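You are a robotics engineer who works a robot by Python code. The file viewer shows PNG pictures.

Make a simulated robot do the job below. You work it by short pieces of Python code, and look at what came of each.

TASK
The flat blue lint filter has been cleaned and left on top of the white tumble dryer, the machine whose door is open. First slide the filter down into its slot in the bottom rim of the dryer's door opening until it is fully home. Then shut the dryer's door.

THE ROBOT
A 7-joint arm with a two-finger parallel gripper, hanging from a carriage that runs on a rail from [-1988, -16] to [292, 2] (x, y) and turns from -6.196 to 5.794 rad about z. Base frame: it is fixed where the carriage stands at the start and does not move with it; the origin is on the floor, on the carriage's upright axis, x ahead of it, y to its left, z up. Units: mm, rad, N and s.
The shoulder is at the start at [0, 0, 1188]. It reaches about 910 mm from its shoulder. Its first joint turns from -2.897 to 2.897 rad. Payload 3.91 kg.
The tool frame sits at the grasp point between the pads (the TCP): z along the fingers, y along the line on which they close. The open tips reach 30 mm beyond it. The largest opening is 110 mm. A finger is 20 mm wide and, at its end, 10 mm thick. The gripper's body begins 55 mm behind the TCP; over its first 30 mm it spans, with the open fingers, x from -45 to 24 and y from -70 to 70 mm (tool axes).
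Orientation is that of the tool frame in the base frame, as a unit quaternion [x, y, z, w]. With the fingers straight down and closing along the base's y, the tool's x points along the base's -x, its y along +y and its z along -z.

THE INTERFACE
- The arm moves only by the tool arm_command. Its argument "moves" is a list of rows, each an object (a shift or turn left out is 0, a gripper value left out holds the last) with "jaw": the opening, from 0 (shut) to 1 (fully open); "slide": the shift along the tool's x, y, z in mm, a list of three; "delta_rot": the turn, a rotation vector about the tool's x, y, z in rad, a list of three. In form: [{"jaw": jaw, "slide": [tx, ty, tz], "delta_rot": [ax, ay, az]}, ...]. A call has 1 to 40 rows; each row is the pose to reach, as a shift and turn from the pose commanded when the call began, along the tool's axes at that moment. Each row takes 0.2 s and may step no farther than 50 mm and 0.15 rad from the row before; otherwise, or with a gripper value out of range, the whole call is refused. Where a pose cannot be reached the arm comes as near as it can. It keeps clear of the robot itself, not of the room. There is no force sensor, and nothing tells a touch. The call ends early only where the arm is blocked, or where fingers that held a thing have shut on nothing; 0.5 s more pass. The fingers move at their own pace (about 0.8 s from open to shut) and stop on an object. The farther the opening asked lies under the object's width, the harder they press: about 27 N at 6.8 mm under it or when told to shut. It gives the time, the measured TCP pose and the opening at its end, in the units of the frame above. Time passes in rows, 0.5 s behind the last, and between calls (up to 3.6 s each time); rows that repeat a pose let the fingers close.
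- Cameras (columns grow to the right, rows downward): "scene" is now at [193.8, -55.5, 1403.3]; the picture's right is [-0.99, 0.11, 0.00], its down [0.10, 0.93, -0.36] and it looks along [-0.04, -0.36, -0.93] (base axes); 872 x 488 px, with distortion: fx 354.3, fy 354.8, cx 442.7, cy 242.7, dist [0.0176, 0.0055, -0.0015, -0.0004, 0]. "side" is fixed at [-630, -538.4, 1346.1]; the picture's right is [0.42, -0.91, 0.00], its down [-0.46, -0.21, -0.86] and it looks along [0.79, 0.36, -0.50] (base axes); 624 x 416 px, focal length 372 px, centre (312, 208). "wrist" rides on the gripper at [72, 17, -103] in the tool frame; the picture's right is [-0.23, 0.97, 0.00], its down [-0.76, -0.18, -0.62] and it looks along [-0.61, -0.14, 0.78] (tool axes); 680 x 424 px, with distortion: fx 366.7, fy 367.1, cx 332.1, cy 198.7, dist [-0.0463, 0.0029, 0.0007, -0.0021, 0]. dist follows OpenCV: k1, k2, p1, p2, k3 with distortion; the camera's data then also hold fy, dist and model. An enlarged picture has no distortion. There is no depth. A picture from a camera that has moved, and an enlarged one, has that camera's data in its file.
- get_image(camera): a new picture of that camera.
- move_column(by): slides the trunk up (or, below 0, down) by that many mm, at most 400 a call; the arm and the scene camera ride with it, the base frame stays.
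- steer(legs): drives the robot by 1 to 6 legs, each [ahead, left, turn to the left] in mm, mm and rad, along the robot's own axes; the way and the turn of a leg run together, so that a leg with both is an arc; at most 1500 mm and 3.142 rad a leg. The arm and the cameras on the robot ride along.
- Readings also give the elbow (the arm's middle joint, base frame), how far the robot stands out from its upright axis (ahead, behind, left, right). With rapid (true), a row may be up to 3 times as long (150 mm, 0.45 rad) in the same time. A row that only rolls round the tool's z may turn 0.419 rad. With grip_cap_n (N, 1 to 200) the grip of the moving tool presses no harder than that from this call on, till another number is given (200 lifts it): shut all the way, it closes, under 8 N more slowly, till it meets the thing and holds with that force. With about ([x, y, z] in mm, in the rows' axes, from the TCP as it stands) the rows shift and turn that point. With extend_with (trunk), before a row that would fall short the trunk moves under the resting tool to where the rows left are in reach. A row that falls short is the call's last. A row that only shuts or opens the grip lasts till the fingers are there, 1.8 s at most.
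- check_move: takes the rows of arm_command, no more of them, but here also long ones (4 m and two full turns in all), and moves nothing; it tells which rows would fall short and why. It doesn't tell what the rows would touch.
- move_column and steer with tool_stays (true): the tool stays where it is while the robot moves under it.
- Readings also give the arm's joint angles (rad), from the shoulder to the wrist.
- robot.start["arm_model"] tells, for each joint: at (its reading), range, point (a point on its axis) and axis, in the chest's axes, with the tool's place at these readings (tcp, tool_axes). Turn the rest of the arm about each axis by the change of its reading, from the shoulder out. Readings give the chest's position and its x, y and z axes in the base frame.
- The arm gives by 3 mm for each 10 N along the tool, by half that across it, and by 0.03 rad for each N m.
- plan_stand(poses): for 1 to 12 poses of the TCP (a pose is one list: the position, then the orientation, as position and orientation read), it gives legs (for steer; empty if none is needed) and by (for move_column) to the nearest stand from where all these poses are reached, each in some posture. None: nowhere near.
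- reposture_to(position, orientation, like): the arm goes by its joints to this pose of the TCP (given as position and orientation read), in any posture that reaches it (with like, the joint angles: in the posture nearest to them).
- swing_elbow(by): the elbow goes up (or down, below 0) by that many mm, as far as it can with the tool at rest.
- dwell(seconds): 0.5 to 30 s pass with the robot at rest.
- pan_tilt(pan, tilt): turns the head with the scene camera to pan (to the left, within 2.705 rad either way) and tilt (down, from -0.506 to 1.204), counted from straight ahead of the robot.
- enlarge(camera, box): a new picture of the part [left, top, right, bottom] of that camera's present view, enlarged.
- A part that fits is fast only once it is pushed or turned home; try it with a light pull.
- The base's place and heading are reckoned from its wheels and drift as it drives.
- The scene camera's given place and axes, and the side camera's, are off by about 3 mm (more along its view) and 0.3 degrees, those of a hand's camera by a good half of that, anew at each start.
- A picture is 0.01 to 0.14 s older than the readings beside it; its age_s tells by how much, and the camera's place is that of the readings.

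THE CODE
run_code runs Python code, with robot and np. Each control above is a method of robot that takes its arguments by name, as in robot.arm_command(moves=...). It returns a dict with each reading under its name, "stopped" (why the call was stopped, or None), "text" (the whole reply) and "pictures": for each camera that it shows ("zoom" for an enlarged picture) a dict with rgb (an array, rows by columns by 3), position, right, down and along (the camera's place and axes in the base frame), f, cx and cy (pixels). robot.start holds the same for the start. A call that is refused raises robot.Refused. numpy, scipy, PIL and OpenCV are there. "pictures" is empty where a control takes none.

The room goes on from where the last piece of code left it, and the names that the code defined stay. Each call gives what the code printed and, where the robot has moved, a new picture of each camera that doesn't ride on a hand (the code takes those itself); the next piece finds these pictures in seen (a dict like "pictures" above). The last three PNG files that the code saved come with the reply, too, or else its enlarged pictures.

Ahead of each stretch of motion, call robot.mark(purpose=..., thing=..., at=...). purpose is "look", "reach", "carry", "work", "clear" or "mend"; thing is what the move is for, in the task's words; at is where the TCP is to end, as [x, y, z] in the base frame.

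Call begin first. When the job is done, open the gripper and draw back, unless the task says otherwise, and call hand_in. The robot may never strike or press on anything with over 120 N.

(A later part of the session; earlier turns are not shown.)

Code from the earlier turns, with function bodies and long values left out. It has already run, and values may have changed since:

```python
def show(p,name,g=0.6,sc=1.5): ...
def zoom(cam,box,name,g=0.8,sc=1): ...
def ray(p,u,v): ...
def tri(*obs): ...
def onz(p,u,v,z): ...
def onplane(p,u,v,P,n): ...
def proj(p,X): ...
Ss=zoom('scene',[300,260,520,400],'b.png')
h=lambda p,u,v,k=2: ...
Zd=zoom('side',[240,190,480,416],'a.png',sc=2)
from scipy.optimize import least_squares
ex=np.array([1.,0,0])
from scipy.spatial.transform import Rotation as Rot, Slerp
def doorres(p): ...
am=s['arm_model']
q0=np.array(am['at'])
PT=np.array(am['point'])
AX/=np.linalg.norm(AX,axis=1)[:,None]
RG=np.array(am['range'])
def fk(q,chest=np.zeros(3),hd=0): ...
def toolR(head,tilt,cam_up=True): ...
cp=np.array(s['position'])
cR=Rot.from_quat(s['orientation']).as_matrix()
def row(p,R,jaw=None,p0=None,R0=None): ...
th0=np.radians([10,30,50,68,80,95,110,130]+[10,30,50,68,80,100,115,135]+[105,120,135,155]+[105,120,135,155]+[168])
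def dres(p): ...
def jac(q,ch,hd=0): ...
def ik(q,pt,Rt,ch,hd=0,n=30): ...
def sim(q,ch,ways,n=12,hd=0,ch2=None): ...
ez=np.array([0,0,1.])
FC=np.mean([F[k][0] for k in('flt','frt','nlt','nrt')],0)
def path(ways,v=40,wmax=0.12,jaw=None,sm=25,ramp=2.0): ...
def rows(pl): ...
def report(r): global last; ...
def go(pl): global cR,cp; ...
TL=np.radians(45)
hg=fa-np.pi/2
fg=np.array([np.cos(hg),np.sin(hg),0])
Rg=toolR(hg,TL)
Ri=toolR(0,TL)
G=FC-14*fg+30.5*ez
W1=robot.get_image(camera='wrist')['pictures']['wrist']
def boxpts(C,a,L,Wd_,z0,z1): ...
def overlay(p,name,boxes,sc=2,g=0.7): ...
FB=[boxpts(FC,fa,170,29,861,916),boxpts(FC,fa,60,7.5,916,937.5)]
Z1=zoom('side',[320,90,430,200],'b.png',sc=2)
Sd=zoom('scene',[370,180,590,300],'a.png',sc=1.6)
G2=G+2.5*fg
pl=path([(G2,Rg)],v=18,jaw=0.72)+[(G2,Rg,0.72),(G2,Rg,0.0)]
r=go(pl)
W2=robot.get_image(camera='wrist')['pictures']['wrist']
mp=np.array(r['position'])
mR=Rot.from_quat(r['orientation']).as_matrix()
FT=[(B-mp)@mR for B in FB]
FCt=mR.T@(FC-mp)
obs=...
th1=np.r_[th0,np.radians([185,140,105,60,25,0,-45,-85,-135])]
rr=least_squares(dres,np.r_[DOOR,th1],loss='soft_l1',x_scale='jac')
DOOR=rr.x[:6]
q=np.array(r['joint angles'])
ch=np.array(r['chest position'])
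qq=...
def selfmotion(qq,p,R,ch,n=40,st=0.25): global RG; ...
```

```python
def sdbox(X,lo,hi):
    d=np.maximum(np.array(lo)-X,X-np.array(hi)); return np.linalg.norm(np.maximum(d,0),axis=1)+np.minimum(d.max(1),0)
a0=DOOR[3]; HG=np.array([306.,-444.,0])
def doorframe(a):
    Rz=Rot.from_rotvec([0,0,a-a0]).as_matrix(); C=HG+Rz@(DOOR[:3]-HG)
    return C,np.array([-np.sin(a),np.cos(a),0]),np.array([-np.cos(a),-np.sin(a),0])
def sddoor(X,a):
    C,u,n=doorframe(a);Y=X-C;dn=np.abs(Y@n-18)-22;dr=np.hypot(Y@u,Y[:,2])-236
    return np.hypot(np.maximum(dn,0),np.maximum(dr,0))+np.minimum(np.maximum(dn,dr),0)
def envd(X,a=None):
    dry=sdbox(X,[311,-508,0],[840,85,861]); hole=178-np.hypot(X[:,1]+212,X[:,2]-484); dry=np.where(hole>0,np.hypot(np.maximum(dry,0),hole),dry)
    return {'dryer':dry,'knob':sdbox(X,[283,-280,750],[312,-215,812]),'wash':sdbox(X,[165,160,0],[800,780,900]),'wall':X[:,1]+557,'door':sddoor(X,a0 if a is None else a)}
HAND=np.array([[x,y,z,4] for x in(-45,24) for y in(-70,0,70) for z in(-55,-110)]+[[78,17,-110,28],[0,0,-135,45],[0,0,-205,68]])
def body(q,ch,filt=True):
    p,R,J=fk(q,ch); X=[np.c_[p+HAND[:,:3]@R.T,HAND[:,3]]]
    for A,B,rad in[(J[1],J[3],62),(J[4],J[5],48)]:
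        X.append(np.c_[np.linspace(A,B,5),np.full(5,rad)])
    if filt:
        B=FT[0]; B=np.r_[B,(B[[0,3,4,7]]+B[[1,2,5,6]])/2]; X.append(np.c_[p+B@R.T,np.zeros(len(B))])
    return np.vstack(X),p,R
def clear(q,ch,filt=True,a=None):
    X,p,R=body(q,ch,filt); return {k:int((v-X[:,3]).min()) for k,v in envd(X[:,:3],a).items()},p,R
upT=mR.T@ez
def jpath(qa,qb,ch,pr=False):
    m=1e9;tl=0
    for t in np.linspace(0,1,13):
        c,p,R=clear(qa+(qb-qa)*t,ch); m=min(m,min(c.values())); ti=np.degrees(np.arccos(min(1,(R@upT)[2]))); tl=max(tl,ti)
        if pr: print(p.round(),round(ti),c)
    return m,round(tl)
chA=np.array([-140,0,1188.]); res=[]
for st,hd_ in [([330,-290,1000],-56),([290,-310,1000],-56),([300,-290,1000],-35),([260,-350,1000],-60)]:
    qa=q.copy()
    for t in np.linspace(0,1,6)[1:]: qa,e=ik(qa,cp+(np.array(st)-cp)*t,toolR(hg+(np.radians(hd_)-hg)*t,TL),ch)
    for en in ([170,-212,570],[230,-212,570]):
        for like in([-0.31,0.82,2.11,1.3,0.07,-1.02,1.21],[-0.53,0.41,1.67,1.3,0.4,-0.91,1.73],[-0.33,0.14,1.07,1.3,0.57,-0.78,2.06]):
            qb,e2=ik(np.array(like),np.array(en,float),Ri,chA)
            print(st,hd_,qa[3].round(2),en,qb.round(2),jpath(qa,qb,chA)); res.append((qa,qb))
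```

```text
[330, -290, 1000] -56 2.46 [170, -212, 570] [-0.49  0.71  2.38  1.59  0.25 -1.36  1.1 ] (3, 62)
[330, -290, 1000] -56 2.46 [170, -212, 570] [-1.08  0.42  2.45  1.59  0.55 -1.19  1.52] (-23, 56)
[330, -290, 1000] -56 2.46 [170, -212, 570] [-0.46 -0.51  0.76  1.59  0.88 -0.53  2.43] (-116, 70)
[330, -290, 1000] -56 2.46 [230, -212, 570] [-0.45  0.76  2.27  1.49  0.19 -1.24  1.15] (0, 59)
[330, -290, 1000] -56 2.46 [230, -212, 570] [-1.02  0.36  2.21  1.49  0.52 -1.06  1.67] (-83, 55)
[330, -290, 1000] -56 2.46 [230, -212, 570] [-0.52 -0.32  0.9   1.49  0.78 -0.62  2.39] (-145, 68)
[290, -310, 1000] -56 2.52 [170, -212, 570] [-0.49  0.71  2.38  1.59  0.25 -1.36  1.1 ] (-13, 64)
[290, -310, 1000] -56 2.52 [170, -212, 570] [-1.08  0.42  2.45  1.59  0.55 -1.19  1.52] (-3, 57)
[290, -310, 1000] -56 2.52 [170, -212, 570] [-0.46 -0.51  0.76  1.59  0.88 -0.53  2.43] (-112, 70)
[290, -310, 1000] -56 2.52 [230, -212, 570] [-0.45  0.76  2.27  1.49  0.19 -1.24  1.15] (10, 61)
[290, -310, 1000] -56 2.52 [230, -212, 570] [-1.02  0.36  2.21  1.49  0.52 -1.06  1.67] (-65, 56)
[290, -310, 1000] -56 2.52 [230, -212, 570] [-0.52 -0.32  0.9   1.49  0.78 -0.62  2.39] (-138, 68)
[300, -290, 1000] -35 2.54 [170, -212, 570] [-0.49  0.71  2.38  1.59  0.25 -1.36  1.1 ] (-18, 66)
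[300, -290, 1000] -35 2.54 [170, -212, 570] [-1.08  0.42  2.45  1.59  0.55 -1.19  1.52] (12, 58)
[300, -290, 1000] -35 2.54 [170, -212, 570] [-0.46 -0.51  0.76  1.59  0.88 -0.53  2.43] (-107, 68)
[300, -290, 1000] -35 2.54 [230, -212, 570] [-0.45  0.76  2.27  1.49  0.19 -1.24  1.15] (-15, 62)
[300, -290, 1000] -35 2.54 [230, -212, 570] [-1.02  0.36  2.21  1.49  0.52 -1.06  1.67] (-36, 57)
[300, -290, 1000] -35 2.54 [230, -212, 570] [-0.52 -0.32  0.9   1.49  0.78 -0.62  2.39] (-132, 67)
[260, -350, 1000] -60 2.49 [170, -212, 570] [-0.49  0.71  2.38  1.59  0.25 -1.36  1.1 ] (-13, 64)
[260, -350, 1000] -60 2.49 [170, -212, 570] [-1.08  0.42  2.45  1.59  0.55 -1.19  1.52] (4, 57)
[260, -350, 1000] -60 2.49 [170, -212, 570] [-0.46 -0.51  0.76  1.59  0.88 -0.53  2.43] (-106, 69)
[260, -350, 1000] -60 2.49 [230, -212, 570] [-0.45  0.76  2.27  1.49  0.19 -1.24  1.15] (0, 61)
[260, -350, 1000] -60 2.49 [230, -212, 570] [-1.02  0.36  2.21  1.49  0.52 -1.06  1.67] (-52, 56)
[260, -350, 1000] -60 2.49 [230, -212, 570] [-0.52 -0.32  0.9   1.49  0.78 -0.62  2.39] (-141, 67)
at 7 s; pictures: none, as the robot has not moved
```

```python
def ikl(q,pt,Rt,ch,n=30):
    q=q.copy()
    for _ in range(n):
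        p,R,J=jac(q,ch);e=np.r_[(pt-p)/300,Rot.from_matrix(Rt@R.T).as_rotvec()]
        if np.linalg.norm(e)<1e-3:break
        for _2 in range(3):
            dq=J.T@np.linalg.solve(J@J.T+1e-3*np.eye(6),e)
            bad=((q>=RG[:,1]-1e-6)&(dq>0))|((q<=RG[:,0]+1e-6)&(dq<0))
            if not bad.any():break
            J[:,bad]=0
        dq*=min(1,0.3/np.abs(dq).max()); q=np.clip(q+dq,RG[:,0],RG[:,1])
    return q,np.linalg.norm(e)
def sim2(q,ch,ways,n=8,filt=True):
    p,R,_=fk(q,ch)
    for wy in ways:
        pt,Rt=np.array(wy[0],float),wy[1]; cn=np.array(wy[2],float) if len(wy)>2 else ch
        sl=Slerp([0,1],Rot.from_matrix([R,Rt]));em=0;cm={}
        for t in np.linspace(0,1,n+1)[1:]:
            c_=ch+(cn-ch)*t; q,e=ikl(q,p+(pt-p)*t,sl(t).as_matrix(),c_);em=max(em,e)
            for k,v in clear(q,c_,filt)[0].items(): cm[k]=min(cm.get(k,999),v)
        p,R,ch=pt,Rt,cn;pts=fk(q,ch)[2]
        print(pt.round(),'q',q.round(2),'el',pts[3].round(),round(em,3),cm)
    return q
H=lambda d,t=45:toolR(np.radians(d),np.radians(t))
for sx in(-100,-60,0):
    print(sx)
    sim2(q,ch,[(cp+[0,0,35],Rg),(cp+[sx,0,35],Rg,[sx,0,1188]),([200,-330,975],H(-35)),([195,-310,850],H(-33)),([200,-240,700],H(-20)),([220,-212,570],Ri),([220,-212,470],Ri,[sx,0,1088]),([343,-212,465],Ri),([343,-212,410],Ri)])
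```

```text
-100
[ 383. -279.  981.] q [-0.68  1.25  1.62  2.32  2.34  1.13 -0.72] el [ 286.  183. 1075.] 0.0 {'dryer': 3, 'knob': 68, 'wash': 95, 'wall': 206, 'door': 229}
[ 283. -279.  981.] q [-0.68  1.25  1.62  2.32  2.33  1.13 -0.72] el [ 185.  183. 1074.] 0.001 {'dryer': 33, 'knob': 82, 'wash': 112, 'wall': 206, 'door': 208}
[ 200. -330.  975.] q [-0.3   1.13  1.64  2.43  2.71  1.71 -1.3 ] el [ 217.   60. 1034.] 0.0 {'dryer': 30, 'knob': 77, 'wash': 91, 'wall': 140, 'door': 176}
[ 195. -310.  850.] q [-0.15  1.51  2.2   2.32  2.86  1.39 -1.96] el [ 254.   23. 1146.] 0.0 {'dryer': 42, 'knob': 16, 'wash': 80, 'wall': 142, 'door': 54}
[ 200. -240.  700.] q [ 0.12  1.44  2.57  2.05  2.86  1.39 -2.47] el [ 244.  -61. 1111.] 0.09 {'dryer': 48, 'knob': 20, 'wash': 243, 'wall': 167, 'door': 31}
[ 220. -212.  570.] q [ 0.11  1.09  2.57  1.56  2.86  1.35 -2.59] el [196. -53. 994.] 0.09 {'dryer': 60, 'knob': 59, 'wash': 171, 'wall': 218, 'door': 70}
[ 220. -212.  470.] q [ 0.11  1.09  2.57  1.56  2.86  1.35 -2.59] el [196. -53. 894.] 0.053 {'dryer': 57, 'knob': 72, 'wash': 146, 'wall': 250, 'door': 76}
[ 343. -212.  465.] q [ 0.07  1.14  2.57  1.3   2.86  1.04 -2.49] el [207. -41. 910.] 0.05 {'dryer': 32, 'knob': 51, 'wash': 138, 'wall': 251, 'door': 81}
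[ 343. -212.  410.] q [ 0.16  0.98  2.57  1.01  2.86  0.92 -2.5 ] el [172. -63. 865.] 0.021 {'dryer': -60, 'knob': 53, 'wash': 140, 'wall': 256, 'door': 117}
-60
[ 383. -279.  981.] q [-0.68  1.25  1.62  2.32  2.34  1.13 -0.72] el [ 286.  183. 1075.] 0.0 {'dryer': 3, 'knob': 68, 'wash': 95, 'wall': 206, 'door': 229}
[ 323. -279.  981.] q [-0.68  1.25  1.62  2.32  2.33  1.13 -0.72] el [ 225.  183. 1074.] 0.001 {'dryer': 33, 'knob': 83, 'wash': 112, 'wall': 206, 'door': 224}
[ 200. -330.  975.] q [-0.23  1.1   1.66  2.5   2.75  1.83 -1.37] el [ 256.   37. 1025.] 0.0 {'dryer': 29, 'knob': 77, 'wash': 89, 'wall': 140, 'door': 176}
[ 195. -310.  850.] q [-0.05  1.52  2.23  2.38  2.86  1.5  -2.06] el [ 295.  -11. 1145.] 0.001 {'dryer': 42, 'knob': 16, 'wash': 96, 'wall': 142, 'door': 54}
[ 200. -240.  700.] q [ 0.17  1.39  2.57  2.1   2.86  1.51 -2.52] el [ 276.  -79. 1094.] 0.087 {'dryer': 48, 'knob': 20, 'wash': 245, 'wall': 167, 'door': 32}
[ 220. -212.  570.] q [ 0.15  1.05  2.57  1.61  2.86  1.45 -2.64] el [226. -63. 983.] 0.087 {'dryer': 61, 'knob': 61, 'wash': 175, 'wall': 217, 'door': 69}
[ 220. -212.  470.] q [ 0.15  1.05  2.57  1.61  2.86  1.45 -2.64] el [226. -63. 883.] 0.058 {'dryer': 25, 'knob': 72, 'wash': 148, 'wall': 249, 'door': 74}
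[ 343. -212.  465.] q [ 0.07  1.13  2.57  1.39  2.86  1.14 -2.52] el [245. -43. 907.] 0.057 {'dryer': 7, 'knob': 39, 'wash': 136, 'wall': 249, 'door': 78}
[ 343. -212.  410.] q [ 0.16  0.98  2.57  1.12  2.86  1.03 -2.53] el [211. -64. 864.] 0.041 {'dryer': -61, 'knob': 42, 'wash': 137, 'wall': 253, 'door': 111}
0
[ 383. -279.  981.] q [-0.68  1.25  1.62  2.32  2.34  1.13 -0.72] el [ 286.  183. 1075.] 0.0 {'dryer': 3, 'knob': 68, 'wash': 95, 'wall': 206, 'door': 229}
[ 383. -279.  981.] q [-0.68  1.25  1.62  2.32  2.33  1.13 -0.72] el [ 285.  183. 1074.] 0.001 {'dryer': 33, 'knob': 94, 'wash': 112, 'wall': 206, 'door': 252}
[ 200. -330.  975.] q [-0.08  1.07  1.69  2.57  2.8   2.01 -1.49] el [ 312.  -13. 1013.] 0.011 {'dryer': 28, 'knob': 76, 'wash': 86, 'wall': 138, 'door': 176}
[ 195. -310.  850.] q [ 0.08  1.44  2.24  2.44  2.86  1.7  -2.15] el [ 346.  -56. 1118.] 0.001 {'dryer': 42, 'knob': 16, 'wash': 134, 'wall': 142, 'door': 54}
[ 200. -240.  700.] q [ 0.27  1.3   2.57  2.15  2.86  1.67 -2.61] el [ 317. -109. 1064.] 0.071 {'dryer': 48, 'knob': 20, 'wash': 248, 'wall': 167, 'door': 32}
[ 220. -212.  570.] q [ 0.22  0.98  2.57  1.66  2.86  1.57 -2.71] el [267. -79. 964.] 0.075 {'dryer': 36, 'knob': 64, 'wash': 185, 'wall': 218, 'door': 69}
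[ 220. -212.  470.] q [ 0.22  0.98  2.57  1.66  2.86  1.57 -2.71] el [267. -79. 864.] 0.054 {'dryer': -17, 'knob': 52, 'wash': 153, 'wall': 248, 'door': 73}
[ 343. -212.  465.] q [ 0.1   1.09  2.57  1.5   2.86  1.29 -2.57] el [298. -50. 896.] 0.059 {'dryer': -28, 'knob': 27, 'wash': 140, 'wall': 248, 'door': 77}
[ 343. -212.  410.] q [ 0.18  0.96  2.57  1.24  2.86  1.18 -2.58] el [264. -70. 857.] 0.062 {'dryer': -61, 'knob': 29, 'wash': 141, 'wall': 249, 'door': 104}
at 7 s; pictures: none, as the robot has not moved
```

```python
from scipy.optimize import minimize
import time
KX=[np.array([[0,-a[2],a[1]],[a[2],0,-a[0]],[-a[1],a[0],0]]) for a in AX]; KX2=[k@k for k in KX]; TCP0=np.array(am['tcp']); TA=np.array(am['tool_axes']).T
def fk(q,chest=np.zeros(3),hd=0):
    R=np.eye(3); t=np.array(chest,float); pts=[]
    for i in range(7):
        pts.append(R@PT[i]+t); d=q[i]-q0[i]
        Rj=np.eye(3)+np.sin(d)*KX[i]+(1-np.cos(d))*KX2[i]
        t=t+R@(PT[i]-Rj@PT[i]); R=R@Rj
    return R@TCP0+t,R@TA,np.array(pts)
SX=-175; chA=np.array([SX,0,1188.]); goal=np.array([250,-212,570.])
def ang(A,B): return np.arccos(np.clip((np.trace(A.T@B)-1)/2,-1,1))
def cost(x,pr=False):
    qa,qb=x[:7],x[7:]; c=0; pp=cp+[SX,0,0];Rp=Rg;L=0;A=0;tm=0
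    for i,t in enumerate(np.linspace(0,1,11)):
        X,p,R=body(qa+(qb-qa)*t,chA); d=np.array([(v-X[:,3]).min() for v in envd(X[:,:3]).values()])
        c+=(np.maximum(0,60-d)**2).sum()*0.2; ti=np.degrees(np.arccos(min(1,(R@upT)[2]))); c+=ti**2*(0.5 if i in(0,10) else 0.04)
        if i==0: c+=max(0,990-p[2])**2
        L+=np.linalg.norm(p-pp);A+=ang(R,Rp);pp,Rp=p,R
    L+=np.linalg.norm(goal-pp);A+=ang(Ri,Rp)
    c+=max(0,580-pp[2])**2
    for z in(qa,qb): c+=1e4*(np.maximum(0,0.12-np.minimum(z-RG[:,0],RG[:,1]-z))**2).sum()
    c+=1e3*max(0,qb[4]-0.9)**2+1e3*max(0,qb[5]+0.45)**2
    if pr: print('L',L,'A',np.degrees(A))
    return c+L+100*A
t0=time.time()
x0=np.r_[[-0.68,1.25,1.62,2.4,2.34,1.13,-0.72],[-0.7,0.6,2.1,1.6,0.6,-0.7,1.3]]
o=minimize(cost,x0,method='BFGS',options={'maxiter':80}); print(o.fun,o.x.round(2),time.time()-t0); cost(o.x,True)
qa,qb=o.x[:7],o.x[7:]; jpath(qa,qb,chA,True)
for z in(qa,qb):
    p,R,_=fk(z,chA);print(p,np.degrees(np.arctan2(R[1,2],R[0,2])),np.degrees(np.arccos(-R[2,2])))
```

```text
796.6214721413398 [-0.51  2.06  2.09  2.19  0.62  0.06  0.79 -0.07  1.9   2.46  2.14  0.51 -0.37  0.86] 5.470128536224365
L 552.8707183183379 A 122.17341351394694
[ 182. -292.  989.] 4 {'dryer': 61, 'knob': 91, 'wash': 306, 'wall': 228, 'door': 195}
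[ 179. -300.  980.] 4 {'dryer': 59, 'knob': 84, 'wash': 305, 'wall': 220, 'door': 184}
[ 175. -307.  970.] 5 {'dryer': 58, 'knob': 78, 'wash': 304, 'wall': 212, 'door': 173}
[ 170. -314.  959.] 5 {'dryer': 60, 'knob': 74, 'wash': 304, 'wall': 205, 'door': 162}
[ 166. -320.  949.] 5 {'dryer': 64, 'knob': 72, 'wash': 303, 'wall': 198, 'door': 150}
[ 161. -326.  938.] 5 {'dryer': 68, 'knob': 72, 'wash': 303, 'wall': 192, 'door': 139}
[ 156. -331.  927.] 5 {'dryer': 73, 'knob': 74, 'wash': 304, 'wall': 187, 'door': 128}
[ 151. -336.  916.] 5 {'dryer': 78, 'knob': 78, 'wash': 304, 'wall': 182, 'door': 117}
[ 146. -340.  905.] 5 {'dryer': 82, 'knob': 83, 'wash': 303, 'wall': 178, 'door': 106}
[ 141. -344.  894.] 5 {'dryer': 86, 'knob': 89, 'wash': 303, 'wall': 174, 'door': 95}
[ 135. -347.  883.] 4 {'dryer': 92, 'knob': 94, 'wash': 303, 'wall': 172, 'door': 83}
[ 129. -349.  872.] 4 {'dryer': 97, 'knob': 99, 'wash': 303, 'wall': 170, 'door': 72}
[ 124. -351.  860.] 3 {'dryer': 102, 'knob': 102, 'wash': 304, 'wall': 168, 'door': 59}
[ 182.447 -292.33   989.373] -89.12799910808607 48.460065829074466
[ 123.915 -351.417  860.278] -87.7322054978112 47.637512210031275
at 7 s; pictures: none, as the robot has not moved
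```

```python
sols=[]
for st,hd_ in [([345,-280,1000],-56),([330,-290,1020],-62),([320,-310,1000],-70)]:
    qa=q.copy()
    for t in np.linspace(0,1,6)[1:]: qa,e=ik(qa,cp+(np.array(st)-cp)*t,toolR(hg+(np.radians(hd_)-hg)*t,TL),ch)
    for xb in([-0.7,0.6,2.1,1.6,0.6,-0.7,1.3],):
        o=minimize(lambda z:cost(np.r_[qa,z])+3e3*max(0,z[2]-2.15)**2+3e3*max(0,z[1]-1.1)**2,np.array(xb),method='BFGS',options={'maxiter':60}); qb=o.x
        print('\n',st,hd_,qa.round(2),qb.round(2),o.fun); cost(np.r_[qa,qb],True); jpath(qa,qb,chA,True)
        p,R,_=fk(qb,chA);print(p,np.degrees(np.arctan2(R[1,2],R[0,2])),np.degrees(np.arccos(-R[2,2]))); sols.append((qa,qb))
```

```text
[345, -280, 1000] -56 [-0.66  1.25  1.6   2.44  2.35  1.23 -0.81] [-1.    1.14  2.42  1.95  0.94 -0.09  1.39] 1448.1603028363768
L 575.8989528140864 A 150.38141636742165
[ 170. -280.  999.] 0 {'dryer': 76, 'knob': 104, 'wash': 120, 'wall': 205, 'door': 197}
[ 153. -283.  967.] 4 {'dryer': 77, 'knob': 80, 'wash': 117, 'wall': 214, 'door': 167}
[ 135. -284.  940.] 7 {'dryer': 98, 'knob': 77, 'wash': 115, 'wall': 223, 'door': 147}
[ 120. -285.  918.] 9 {'dryer': 111, 'knob': 92, 'wash': 112, 'wall': 231, 'door': 134}
[ 108. -285.  900.] 12 {'dryer': 126, 'knob': 107, 'wash': 111, 'wall': 237, 'door': 116}
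[ 100. -285.  885.] 14 {'dryer': 136, 'knob': 111, 'wash': 97, 'wall': 238, 'door': 101}
[  98. -283.  870.] 17 {'dryer': 131, 'knob': 112, 'wash': 84, 'wall': 230, 'door': 89}
[ 100. -280.  855.] 19 {'dryer': 127, 'knob': 109, 'wash': 73, 'wall': 227, 'door': 79}
[ 108. -273.  838.] 21 {'dryer': 118, 'knob': 100, 'wash': 64, 'wall': 230, 'door': 71}
[ 118. -263.  817.] 22 {'dryer': 111, 'knob': 86, 'wash': 59, 'wall': 234, 'door': 64}
[ 131. -248.  792.] 22 {'dryer': 96, 'knob': 68, 'wash': 57, 'wall': 241, 'door': 55}
[ 144. -227.  762.] 20 {'dryer': 79, 'knob': 53, 'wash': 54, 'wall': 256, 'door': 72}
[ 154. -200.  728.] 17 {'dryer': 62, 'knob': 59, 'wash': 56, 'wall': 281, 'door': 101}
[ 153.818 -200.122  727.943] -72.37114371326194 61.844091312536435

 [330, -290, 1020] -62 [-0.64  1.3   1.55  2.45  2.24  1.19 -0.75] [-0.96  1.16  2.42  1.96  0.92 -0.1   1.39] 1486.750296648839
L 613.0536500703007 A 153.48459160382143
[ 155. -290. 1019.] 0 {'dryer': 100, 'knob': 127, 'wash': 136, 'wall': 201, 'door': 215}
[ 140. -293.  988.] 4 {'dryer': 95, 'knob': 104, 'wash': 131, 'wall': 210, 'door': 187}
[ 125. -294.  962.] 7 {'dryer': 109, 'knob': 99, 'wash': 126, 'wall': 219, 'door': 169}
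[ 112. -294.  940.] 9 {'dryer': 124, 'knob': 107, 'wash': 122, 'wall': 227, 'door': 147}
[ 102. -294.  922.] 12 {'dryer': 133, 'knob': 117, 'wash': 119, 'wall': 230, 'door': 130}
[  97. -294.  905.] 15 {'dryer': 140, 'knob': 122, 'wash': 109, 'wall': 223, 'door': 112}
[  96. -292.  889.] 18 {'dryer': 133, 'knob': 119, 'wash': 94, 'wall': 216, 'door': 97}
[ 100. -289.  872.] 20 {'dryer': 127, 'knob': 112, 'wash': 80, 'wall': 214, 'door': 87}
[ 108. -282.  852.] 22 {'dryer': 121, 'knob': 101, 'wash': 69, 'wall': 218, 'door': 75}
[ 118. -272.  829.] 23 {'dryer': 112, 'knob': 87, 'wash': 60, 'wall': 226, 'door': 67}
[ 130. -257.  801.] 22 {'dryer': 97, 'knob': 69, 'wash': 56, 'wall': 233, 'door': 51}
[ 141. -237.  769.] 20 {'dryer': 82, 'knob': 54, 'wash': 54, 'wall': 248, 'door': 63}
[ 150. -211.  733.] 17 {'dryer': 66, 'knob': 58, 'wash': 55, 'wall': 272, 'door': 91}
[ 149.989 -210.541  733.102] -73.72864548257752 62.046802340973

 [320, -310, 1000] -70 [-0.62  1.3   1.6   2.4   2.21  1.08 -0.62] [-0.94  1.19  2.43  2.    0.5  -0.2   1.79] 1469.6111142392513
L 617.5417753430963 A 168.01007684182002
[ 145. -310.  999.] 0 {'dryer': 93, 'knob': 116, 'wash': 132, 'wall': 191, 'door': 193}
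[ 123. -310.  971.] 4 {'dryer': 108, 'knob': 108, 'wash': 128, 'wall': 204, 'door': 173}
[ 103. -309.  950.] 7 {'dryer': 134, 'knob': 118, 'wash': 124, 'wall': 216, 'door': 151}
[  87. -308.  935.] 11 {'dryer': 150, 'knob': 135, 'wash': 121, 'wall': 213, 'door': 133}
[  77. -308.  923.] 15 {'dryer': 159, 'knob': 151, 'wash': 118, 'wall': 201, 'door': 115}
[  74. -307.  912.] 19 {'dryer': 151, 'knob': 148, 'wash': 108, 'wall': 193, 'door': 104}
[  77. -305.  901.] 22 {'dryer': 144, 'knob': 138, 'wash': 94, 'wall': 188, 'door': 97}
[  86. -301.  886.] 25 {'dryer': 137, 'knob': 126, 'wash': 82, 'wall': 189, 'door': 91}
[ 100. -293.  867.] 27 {'dryer': 131, 'knob': 112, 'wash': 71, 'wall': 198, 'door': 85}
[ 115. -281.  842.] 26 {'dryer': 114, 'knob': 89, 'wash': 63, 'wall': 212, 'door': 70}
[ 131. -262.  810.] 24 {'dryer': 94, 'knob': 67, 'wash': 58, 'wall': 223, 'door': 49}
[ 144. -237.  772.] 19 {'dryer': 76, 'knob': 50, 'wash': 58, 'wall': 246, 'door': 62}
[ 150. -205.  731.] 13 {'dryer': 65, 'knob': 59, 'wash': 57, 'wall': 281, 'door': 100}
[ 150.431 -204.503  730.503] -70.36981887537357 58.24703157900897
at 7 s; pictures: none, as the robot has not moved
```

```python
qa=sols[0][0]
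def fin(z,qa): 
    return cost(np.r_[qa,z])+2e4*max(0,z[2]-2.25)**2+3e3*max(0,z[1]-1.1)**2+1e4*max(0,z[5]+0.3)**2+1e4*max(0,z[4]-0.75)**2
o=minimize(fin,sols[0][1],args=(qa,),method='BFGS',options={'maxiter':60}); qb=o.x; print(qb); jpath(qa,qb,chA,True)
p,R,_=fk(qb,chA);print(p,np.degrees(np.arctan2(R[1,2],R[0,2])),np.degrees(np.arccos(-R[2,2])))
for z in (qb,sols[0][1]):
    p,R,_=fk(z,chA)
    qe=sim2(z,chA,[(p-105*ez,R,[SX,0,1083]),([165,-200,560],H(-35,50)),([220,-210,485],Ri),([343,-210,465],Ri),([343,-210,408],Ri)])
```

```text
[-0.84   1.189  2.277  2.139 -0.273 -0.44   2.44 ]
[ 170. -280.  999.] 0 {'dryer': 76, 'knob': 104, 'wash': 120, 'wall': 205, 'door': 197}
[ 126. -292.  972.] 6 {'dryer': 106, 'knob': 101, 'wash': 118, 'wall': 213, 'door': 174}
[  85. -300.  959.] 10 {'dryer': 156, 'knob': 139, 'wash': 116, 'wall': 224, 'door': 161}
[  52. -308.  958.] 15 {'dryer': 191, 'knob': 181, 'wash': 113, 'wall': 207, 'door': 142}
[  32. -315.  965.] 21 {'dryer': 201, 'knob': 207, 'wash': 111, 'wall': 179, 'door': 145}
[  26. -323.  975.] 28 {'dryer': 200, 'knob': 205, 'wash': 110, 'wall': 156, 'door': 156}
[  34. -331.  980.] 34 {'dryer': 192, 'knob': 197, 'wash': 108, 'wall': 140, 'door': 168}
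[  54. -335.  976.] 39 {'dryer': 179, 'knob': 181, 'wash': 100, 'wall': 133, 'door': 171}
[  81. -335.  959.] 39 {'dryer': 160, 'knob': 160, 'wash': 91, 'wall': 140, 'door': 161}
[ 109. -328.  929.] 36 {'dryer': 125, 'knob': 129, 'wash': 82, 'wall': 152, 'door': 139}
[ 131. -312.  885.] 29 {'dryer': 92, 'knob': 84, 'wash': 75, 'wall': 163, 'door': 99}
[ 143. -287.  832.] 19 {'dryer': 77, 'knob': 54, 'wash': 69, 'wall': 193, 'door': 46}
[ 139. -253.  776.] 7 {'dryer': 81, 'knob': 55, 'wash': 65, 'wall': 242, 'door': 59}
[ 138.813 -253.278  775.997] -72.67633943515436 51.64711629361151
[ 139. -253.  671.] q [-0.84  1.19  2.28  2.14 -0.27 -0.44  2.44] el [ 60. 220. 928.] 0.0 {'dryer': 81, 'knob': 57, 'wash': 36, 'wall': 242, 'door': 59}
[ 165. -200.  560.] q [-1.36  0.67  2.48  1.94  0.25 -0.71  2.25] el [-112.  189.  786.] 0.0 {'dryer': 85, 'knob': 93, 'wash': 53, 'wall': 244, 'door': 62}
[ 220. -210.  485.] q [-1.51  0.19  2.38  1.52  0.59 -0.95  1.99] el [-147.   37.  728.] 0.0 {'dryer': 85, 'knob': 126, 'wash': 190, 'wall': 259, 'door': 93}
[ 343. -210.  465.] q [-1.91 -0.31  2.09  1.09  0.7  -0.53  2.57] el [-102. -109.  750.] 0.0 {'dryer': 32, 'knob': 95, 'wash': 266, 'wall': 260, 'door': 97}
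[ 343. -210.  408.] q [-2.11 -0.44  2.04  0.72  1.15 -0.28  2.31] el [ -60. -127.  769.] 0.0 {'dryer': -59, 'knob': 102, 'wash': 286, 'wall': 260, 'door': 124}
[ 154. -200.  623.] q [-1.    1.14  2.42  1.95  0.94 -0.09  1.39] el [ 15. 249. 910.] 0.0 {'dryer': 65, 'knob': 69, 'wash': 56, 'wall': 281, 'door': 101}
[ 165. -200.  560.] q [-0.74  1.05  2.5   1.94  0.4  -0.92  1.44] el [ 56. 181. 879.] 0.0 {'dryer': 95, 'knob': 134, 'wash': 42, 'wall': 266, 'door': 97}
[ 220. -210.  485.] q [-0.6   0.67  2.17  1.52  0.26 -1.2   1.37] el [ 13.  90. 792.] 0.0 {'dryer': 85, 'knob': 126, 'wash': 51, 'wall': 259, 'door': 93}
[ 343. -210.  465.] q [-0.3   0.73  1.87  1.09  0.12 -0.9   1.43] el [ 54.  33. 810.] 0.0 {'dryer': 32, 'knob': 95, 'wash': 100, 'wall': 260, 'door': 97}
[ 343. -210.  408.] q [-0.06  0.67  1.78  0.72  0.18 -0.71  1.27] el [ 42. -24. 800.] 0.001 {'dryer': -59, 'knob': 102, 'wash': 111, 'wall': 260, 'door': 124}
at 7 s; pictures: none, as the robot has not moved
```

```python
def sync(r):
    global cp,cR,q,ch
    cp=np.array(r['position']);cR=Rot.from_quat(r['orientation']).as_matrix();q=np.array(r['joint angles']);ch=np.array(r['chest position'])
robot.mark(purpose='carry',thing='lint filter',at=[343,-210,417])
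r=go(path([(cp+[0,0,35],Rg),([347,-280,1000],Rg)],v=25,sm=12))
assert r['opening']>55
r=robot.steer(legs=[[-175,0,0]]); report(r); sync(r)
W3=robot.get_image(camera='wrist')['pictures']['wrist']; overlay(W3,'a.png',[cp+B@cR.T for B in FT])
for en,hd_,tl in [([150,-200,735],-66,58),([145,-195,740],-62,56),([145,-200,735],-68,60)]:
    qb,e=ik(sols[0][1],np.array(en,float),H(hd_,tl),ch); print(en,qb,e,jpath(q,qb,ch))
```

```text
{'stopped': None, 'time': 8.4, 'position': [346.8, -280.5, 999.7], 'orientation': [0.815, -0.434, 0.338, 0.18], 'opening': 59.2, 'joint angles': [-0.665, 1.267, 1.597, 2.433, 2.346, 1.216, -0.813], 'elbow': [287.6, 181.3, 1084.2], "joints allow a turn about the tool's z of": [2.269, -2.967], 'trunk travel left (down, up)': [-110.0, 470.0], 'robot x, y, heading': [0.3, -0.7, -0.0], 'chest position': [0.5, -0.9, 1187.9], 'head pan, tilt': [-1.682, 1.201]}
{'stopped': None, 'time': 10.2, 'position': [165.9, -281.3, 1000.1], 'orientation': [0.816, -0.433, 0.338, 0.18], 'opening': 59.2, 'joint angles': [-0.668, 1.267, 1.599, 2.435, 2.347, 1.216, -0.813], 'elbow': [106.1, 180.3, 1080.7], 'trunk travel left (down, up)': [-110.0, 470.0], 'robot x, y, heading': [-180.4, -2.8, 0.003], 'chest position': [-180.3, -1.7, 1187.7], 'head pan, tilt': [-1.682, 1.201]}
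[150, -200, 735] [-0.823  1.294  2.5    2.032  0.787 -0.384  1.325] 0.00019562484721324892 (46, 26)
[145, -195, 740] [-0.782  1.338  2.531  2.091  0.678 -0.51   1.351] 0.00013210454609933518 (50, 29)
[145, -200, 735] [-0.902  1.239  2.48   2.017  0.854 -0.292  1.356] 6.562978721912114e-05 (48, 25)
at 10 s; pictures: scene, side, a.png
```

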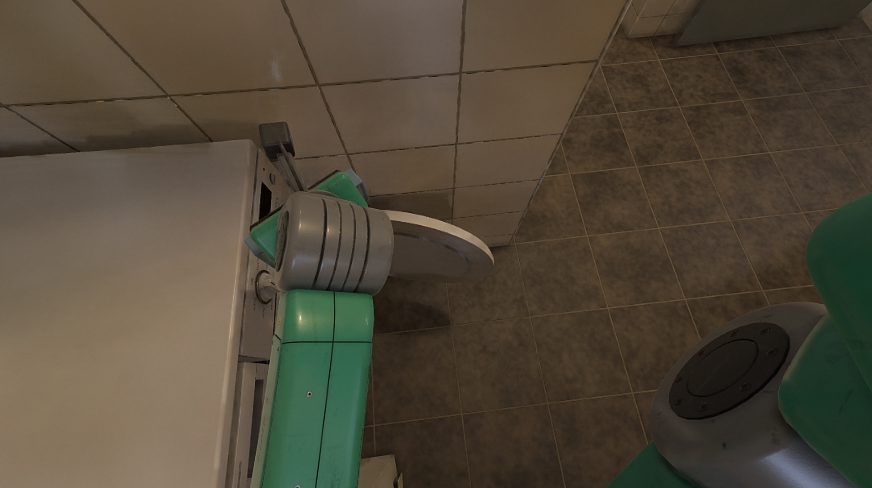

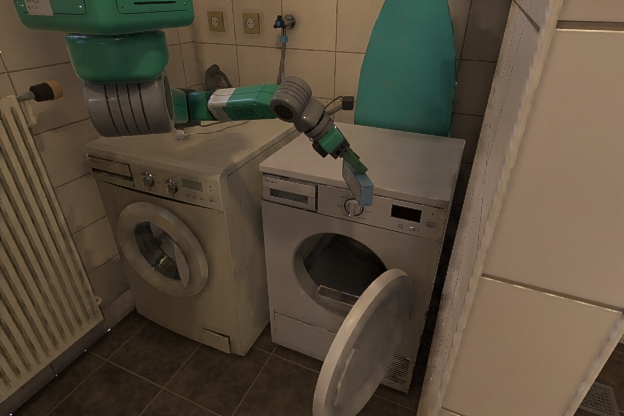

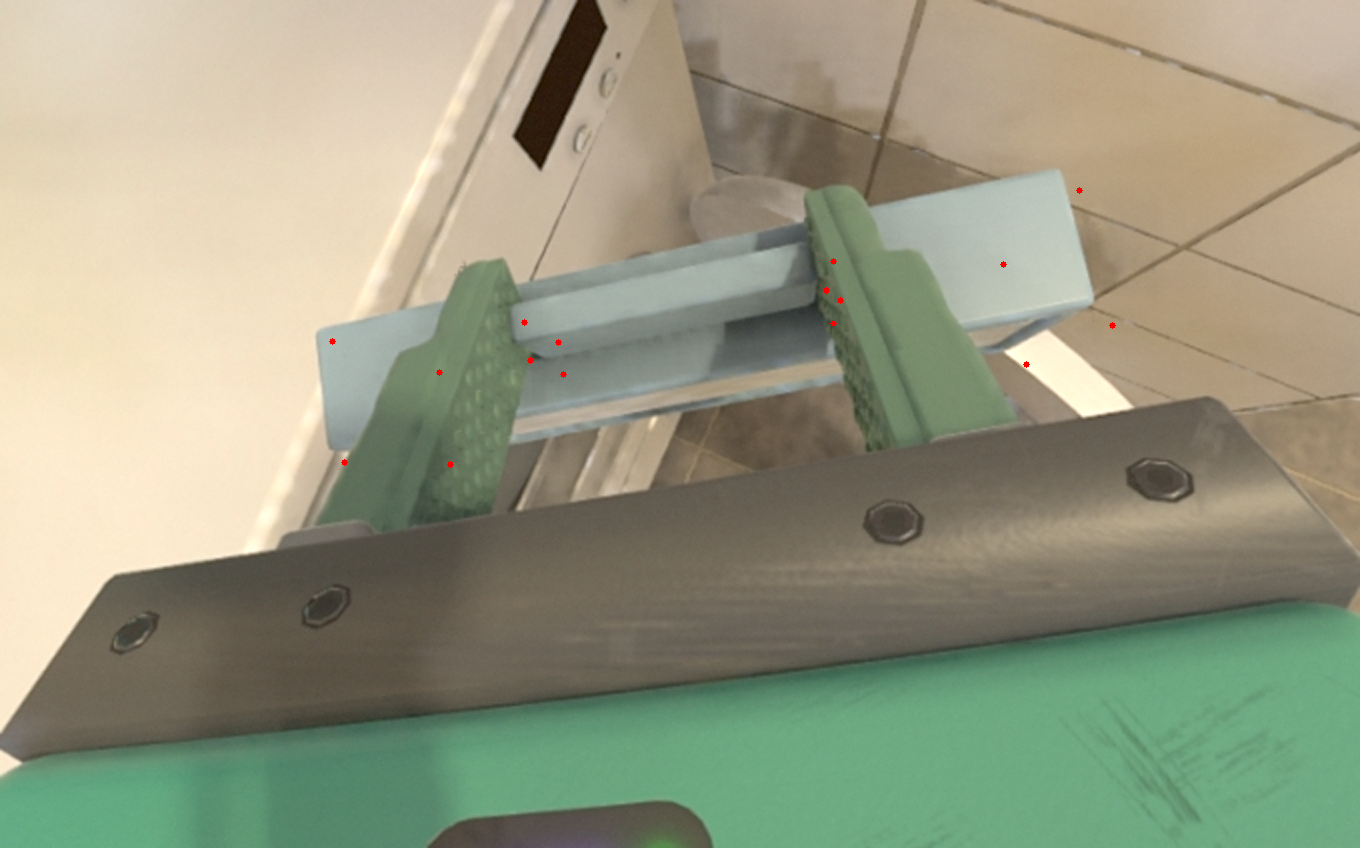

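```python
for qb in ([-0.95,1.15,2.40,2.02,0.8,-0.28,1.5],[-0.92,1.15,2.42,2.04,0.7,-0.35,1.55],[-0.98,1.08,2.42,2.0,0.7,-0.35,1.6]):
    qb=np.array(qb);p,R,_=fk(qb,ch);print(qb,p,np.degrees(np.arctan2(R[1,2],R[0,2])),np.degrees(np.arccos(-R[2,2])),np.degrees(np.arcsin(R[2,1])))
    jpath(q,qb,ch,True)
    qe=sim2(qb,ch,[(p-105*ez,R,ch-105*ez),([165,-200,545],H(-35,50)),([220,-210,485],Ri),([343,-210,465],Ri),([343,-210,408],Ri)])
```

```text
[-0.95  1.15  2.4   2.02  0.8  -0.28  1.5 ] [ 160.457 -225.497  759.21 ] -65.52708864858708 65.35156402978221 -2.1425463892247443
[ 167. -281. 1000.] 0 {'dryer': 79, 'knob': 106, 'wash': 126, 'wall': 204, 'door': 197}
[ 144. -288.  970.] 4 {'dryer': 87, 'knob': 87, 'wash': 123, 'wall': 210, 'door': 170}
[ 121. -293.  947.] 7 {'dryer': 113, 'knob': 95, 'wash': 120, 'wall': 216, 'door': 155}
[ 102. -297.  930.] 10 {'dryer': 132, 'knob': 116, 'wash': 117, 'wall': 221, 'door': 136}
[  87. -301.  918.] 13 {'dryer': 148, 'knob': 135, 'wash': 115, 'wall': 220, 'door': 120}
[  79. -303.  909.] 17 {'dryer': 157, 'knob': 142, 'wash': 106, 'wall': 207, 'door': 105}
[  78. -305.  901.] 21 {'dryer': 151, 'knob': 142, 'wash': 94, 'wall': 196, 'door': 97}
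[  85. -304.  890.] 25 {'dryer': 145, 'knob': 132, 'wash': 83, 'wall': 190, 'door': 94}
[  97. -300.  876.] 27 {'dryer': 136, 'knob': 117, 'wash': 74, 'wall': 194, 'door': 89}
[ 113. -291.  856.] 28 {'dryer': 115, 'knob': 93, 'wash': 68, 'wall': 196, 'door': 79}
[ 131. -276.  830.] 27 {'dryer': 93, 'knob': 68, 'wash': 64, 'wall': 201, 'door': 59}
[ 147. -255.  797.] 25 {'dryer': 68, 'knob': 45, 'wash': 64, 'wall': 218, 'door': 40}
[ 160. -225.  759.] 20 {'dryer': 49, 'knob': 31, 'wash': 67, 'wall': 247, 'door': 72}
[ 160. -225.  654.] q [-0.95  1.15  2.4   2.02  0.8  -0.28  1.5 ] el [ 23. 238. 912.] 0.0 {'dryer': 49, 'knob': 36, 'wash': 58, 'wall': 247, 'door': 72}
[ 165. -200.  545.] q [-0.82  0.97  2.48  1.88  0.42 -0.85  1.53] el [ 26. 185. 858.] 0.0 {'dryer': 71, 'knob': 111, 'wash': 58, 'wall': 248, 'door': 75}
[ 220. -210.  485.] q [-0.68  0.6   2.13  1.52  0.31 -1.16  1.47] el [-16.  89. 779.] 0.0 {'dryer': 85, 'knob': 128, 'wash': 82, 'wall': 259, 'door': 93}
[ 343. -210.  465.] q [-0.32  0.67  1.77  1.07  0.17 -0.88  1.52] el [ 36.  30. 800.] 0.0 {'dryer': 32, 'knob': 95, 'wash': 119, 'wall': 260, 'door': 97}
[ 343. -210.  408.] q [-0.06  0.64  1.67  0.7   0.23 -0.69  1.33] el [ 31. -27. 795.] 0.001 {'dryer': -59, 'knob': 101, 'wash': 125, 'wall': 260, 'door': 124}
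[-0.92  1.15  2.42  2.04  0.7  -0.35  1.55] [ 151.054 -230.883  753.49 ] -64.3703663622598 63.6276448059296 -0.46589238734425137
[ 167. -281. 1000.] 0 {'dryer': 79, 'knob': 106, 'wash': 126, 'wall': 204, 'door': 197}
[ 140. -289.  970.] 4 {'dryer': 90, 'knob': 89, 'wash': 123, 'wall': 209, 'door': 170}
[ 114. -296.  947.] 8 {'dryer': 121, 'knob': 103, 'wash': 119, 'wall': 215, 'door': 154}
[  92. -301.  932.] 11 {'dryer': 142, 'knob': 128, 'wash': 116, 'wall': 218, 'door': 136}
[  76. -306.  922.] 15 {'dryer': 162, 'knob': 149, 'wash': 114, 'wall': 213, 'door': 115}
[  67. -310.  915.] 20 {'dryer': 166, 'knob': 158, 'wash': 107, 'wall': 196, 'door': 103}
[  66. -312.  907.] 24 {'dryer': 162, 'knob': 154, 'wash': 95, 'wall': 184, 'door': 97}
[  73. -312.  897.] 28 {'dryer': 157, 'knob': 144, 'wash': 84, 'wall': 179, 'door': 91}
[  87. -309.  882.] 30 {'dryer': 147, 'knob': 131, 'wash': 76, 'wall': 182, 'door': 87}
[ 104. -300.  860.] 30 {'dryer': 125, 'knob': 105, 'wash': 69, 'wall': 184, 'door': 76}
[ 123. -285.  831.] 29 {'dryer': 101, 'knob': 78, 'wash': 65, 'wall': 190, 'door': 57}
[ 139. -262.  795.] 24 {'dryer': 78, 'knob': 53, 'wash': 64, 'wall': 208, 'door': 31}
[ 151. -231.  753.] 19 {'dryer': 60, 'knob': 44, 'wash': 67, 'wall': 241, 'door': 64}
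[ 151. -231.  648.] q [-0.92  1.15  2.42  2.04  0.7  -0.35  1.55] el [ 29. 232. 912.] 0.0 {'dryer': 60, 'knob': 50, 'wash': 58, 'wall': 241, 'door': 64}
[ 165. -200.  545.] q [-0.84  0.96  2.47  1.88  0.42 -0.84  1.56] el [ 19. 187. 854.] 0.0 {'dryer': 83, 'knob': 118, 'wash': 60, 'wall': 243, 'door': 68}
[ 220. -210.  485.] q [-0.7   0.58  2.12  1.52  0.32 -1.15  1.5 ] el [-23.  89. 775.] 0.0 {'dryer': 85, 'knob': 128, 'wash': 88, 'wall': 259, 'door': 93}
[ 343. -210.  465.] q [-0.32  0.65  1.74  1.07  0.18 -0.87  1.54] el [ 31.  30. 796.] 0.0 {'dryer': 32, 'knob': 95, 'wash': 123, 'wall': 260, 'door': 97}
[ 343. -210.  408.] q [-0.06  0.63  1.64  0.7   0.25 -0.68  1.35] el [ 29. -27. 794.] 0.001 {'dryer': -59, 'knob': 101, 'wash': 128, 'wall': 260, 'door': 124}
[-0.98  1.08  2.42  2.    0.7  -0.35  1.6 ] [ 159.664 -224.529  739.402] -60.72329236610456 64.07278508762579 -0.6965145489548845
[ 167. -281. 1000.] 0 {'dryer': 79, 'knob': 106, 'wash': 126, 'wall': 204, 'door': 197}
[ 142. -288.  969.] 4 {'dryer': 89, 'knob': 88, 'wash': 121, 'wall': 210, 'door': 169}
[ 118. -294.  946.] 8 {'dryer': 117, 'knob': 99, 'wash': 117, 'wall': 215, 'door': 154}
[  98. -299.  930.] 11 {'dryer': 136, 'knob': 122, 'wash': 113, 'wall': 217, 'door': 135}
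[  83. -304.  919.] 16 {'dryer': 154, 'knob': 141, 'wash': 110, 'wall': 215, 'door': 116}
[  76. -308.  911.] 20 {'dryer': 158, 'knob': 148, 'wash': 99, 'wall': 198, 'door': 103}
[  78. -310.  903.] 25 {'dryer': 153, 'knob': 144, 'wash': 87, 'wall': 186, 'door': 98}
[  86. -310.  892.] 29 {'dryer': 148, 'knob': 133, 'wash': 77, 'wall': 182, 'door': 93}
[ 101. -305.  876.] 31 {'dryer': 131, 'knob': 114, 'wash': 69, 'wall': 184, 'door': 88}
[ 118. -295.  852.] 31 {'dryer': 108, 'knob': 89, 'wash': 65, 'wall': 183, 'door': 75}
[ 136. -279.  821.] 29 {'dryer': 86, 'knob': 61, 'wash': 65, 'wall': 190, 'door': 49}
[ 151. -255.  783.] 25 {'dryer': 64, 'knob': 41, 'wash': 69, 'wall': 210, 'door': 33}
[ 160. -225.  739.] 19 {'dryer': 51, 'knob': 44, 'wash': 77, 'wall': 243, 'door': 70}
[ 160. -225.  634.] q [-0.98  1.08  2.42  2.    0.7  -0.35  1.6 ] el [  8. 234. 890.] 0.0 {'dryer': 51, 'knob': 54, 'wash': 74, 'wall': 243, 'door': 70}
[ 165. -200.  545.] q [-0.89  0.93  2.46  1.88  0.41 -0.82  1.62] el [  6. 191. 846.] 0.0 {'dryer': 85, 'knob': 127, 'wash': 75, 'wall': 245, 'door': 73}
[ 220. -210.  485.] q [-0.75  0.54  2.11  1.52  0.36 -1.14  1.56] el [-38.  88. 767.] 0.0 {'dryer': 85, 'knob': 128, 'wash': 101, 'wall': 259, 'door': 93}
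[ 343. -210.  465.] q [-0.33  0.61  1.68  1.07  0.22 -0.87  1.59] el [ 23.  29. 790.] 0.0 {'dryer': 32, 'knob': 95, 'wash': 131, 'wall': 260, 'door': 97}
[ 343. -210.  408.] q [-0.06  0.61  1.58  0.7   0.28 -0.68  1.38] el [ 24. -27. 791.] 0.001 {'dryer': -59, 'knob': 101, 'wash': 135, 'wall': 260, 'door': 124}
at 10 s; pictures: none, as the robot has not moved
```

```python
def c2(z):
    c=0
    for i,t in enumerate(np.linspace(0.3,1,22)):
        X,p,R=body(q+(z-q)*t,ch); d=np.array([(v-X[:,3]).min()+(10 if k=='wash' else 0) for k,v in envd(X[:,:3]).items()])
        c+=(np.maximum(0,62-d)**2).sum()*0.5; ti=np.degrees(np.arccos(min(1,(R@upT)[2]))); c+=ti**2*(0.3 if i==21 else 0.02)
    return c+2e4*max(0,z[2]-2.44)**2+2e4*max(0,z[5]+0.25)**2+300*((z-[-0.95,1.15,2.42,2.02,0.8,-0.28,1.45])**2).sum()
qb=minimize(c2,np.array([-0.95,1.15,2.42,2.02,0.8,-0.28,1.45]),method='BFGS').x
p,R,_=fk(qb,ch);print(qb,p,np.degrees(np.arctan2(R[1,2],R[0,2])),np.degrees(np.arccos(-R[2,2])),np.degrees(np.arcsin(R[2,1])))
m,tl=jpath(q,qb,ch,True)
qe=sim2(qb,ch,[(p-105*ez,R,ch-105*ez),([160,-195,535],H(-35,50)),([220,-210,480],Ri),([343,-210,465],Ri),([343,-210,408],Ri)])
if m>=48 and tl<=30:
    robot.mark(purpose='carry',thing='lint filter',at=[343,-210,417])
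    try:
        r=robot.reposture_to(position=p.tolist(),orientation=Rot.from_matrix(R).as_quat().tolist(),like=qb.tolist()); report(r); sync(r)
        W3=robot.get_image(camera='wrist')['pictures']['wrist']; overlay(W3,'a.png',[cp+B@cR.T for B in FT])
    except robot.Refused as e: print('refused',e)
```

```text
[-0.697  1.466  2.457  2.103  0.762 -0.238  1.429] [ 133.045 -220.968  775.861] -79.96663097024567 55.04521507203114 -6.562873791370259
[ 167. -281. 1000.] 0 {'dryer': 79, 'knob': 106, 'wash': 126, 'wall': 204, 'door': 197}
[ 138. -290.  970.] 4 {'dryer': 91, 'knob': 92, 'wash': 129, 'wall': 210, 'door': 168}
[ 109. -296.  946.] 7 {'dryer': 122, 'knob': 104, 'wash': 132, 'wall': 218, 'door': 153}
[  84. -299.  928.] 9 {'dryer': 149, 'knob': 130, 'wash': 135, 'wall': 228, 'door': 133}
[  64. -300.  914.] 11 {'dryer': 170, 'knob': 154, 'wash': 138, 'wall': 224, 'door': 112}
[  50. -301.  904.] 13 {'dryer': 175, 'knob': 168, 'wash': 141, 'wall': 213, 'door': 94}
[  44. -300.  894.] 15 {'dryer': 172, 'knob': 166, 'wash': 134, 'wall': 204, 'door': 82}
[  45. -299.  883.] 17 {'dryer': 167, 'knob': 157, 'wash': 127, 'wall': 199, 'door': 74}
[  53. -295.  870.] 18 {'dryer': 160, 'knob': 146, 'wash': 120, 'wall': 200, 'door': 68}
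[  68. -286.  852.] 18 {'dryer': 151, 'knob': 135, 'wash': 113, 'wall': 209, 'door': 67}
[  87. -272.  831.] 16 {'dryer': 141, 'knob': 115, 'wash': 107, 'wall': 228, 'door': 64}
[ 110. -251.  805.] 14 {'dryer': 116, 'knob': 89, 'wash': 98, 'wall': 257, 'door': 64}
[ 133. -221.  776.] 12 {'dryer': 82, 'knob': 61, 'wash': 86, 'wall': 287, 'door': 100}
[ 133. -221.  671.] q [-0.7   1.47  2.46  2.1   0.76 -0.24  1.43] el [ 104.  205. 1017.] 0.0 {'dryer': 82, 'knob': 61, 'wash': 11, 'wall': 287, 'door': 100}
[ 160. -195.  535.] q [-0.71  1.04  2.53  1.86  0.46 -0.9   1.35] el [ 55. 171. 875.] 0.0 {'dryer': 87, 'knob': 101, 'wash': 10, 'wall': 270, 'door': 95}
[ 220. -210.  480.] q [-0.55  0.71  2.18  1.5   0.23 -1.19  1.32] el [ 19.  85. 798.] 0.0 {'dryer': 83, 'knob': 133, 'wash': 52, 'wall': 260, 'door': 93}
[ 343. -210.  465.] q [-0.28  0.76  1.9   1.07  0.08 -0.89  1.39] el [ 57.  29. 817.] 0.0 {'dryer': 33, 'knob': 95, 'wash': 98, 'wall': 260, 'door': 97}
[ 343. -210.  408.] q [-0.04  0.7   1.82  0.7   0.15 -0.7   1.24] el [ 42. -29. 804.] 0.001 {'dryer': -59, 'knob': 102, 'wash': 112, 'wall': 260, 'door': 124}
refused it found no way there; nothing moved
at 10 s; pictures: scene, side
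```

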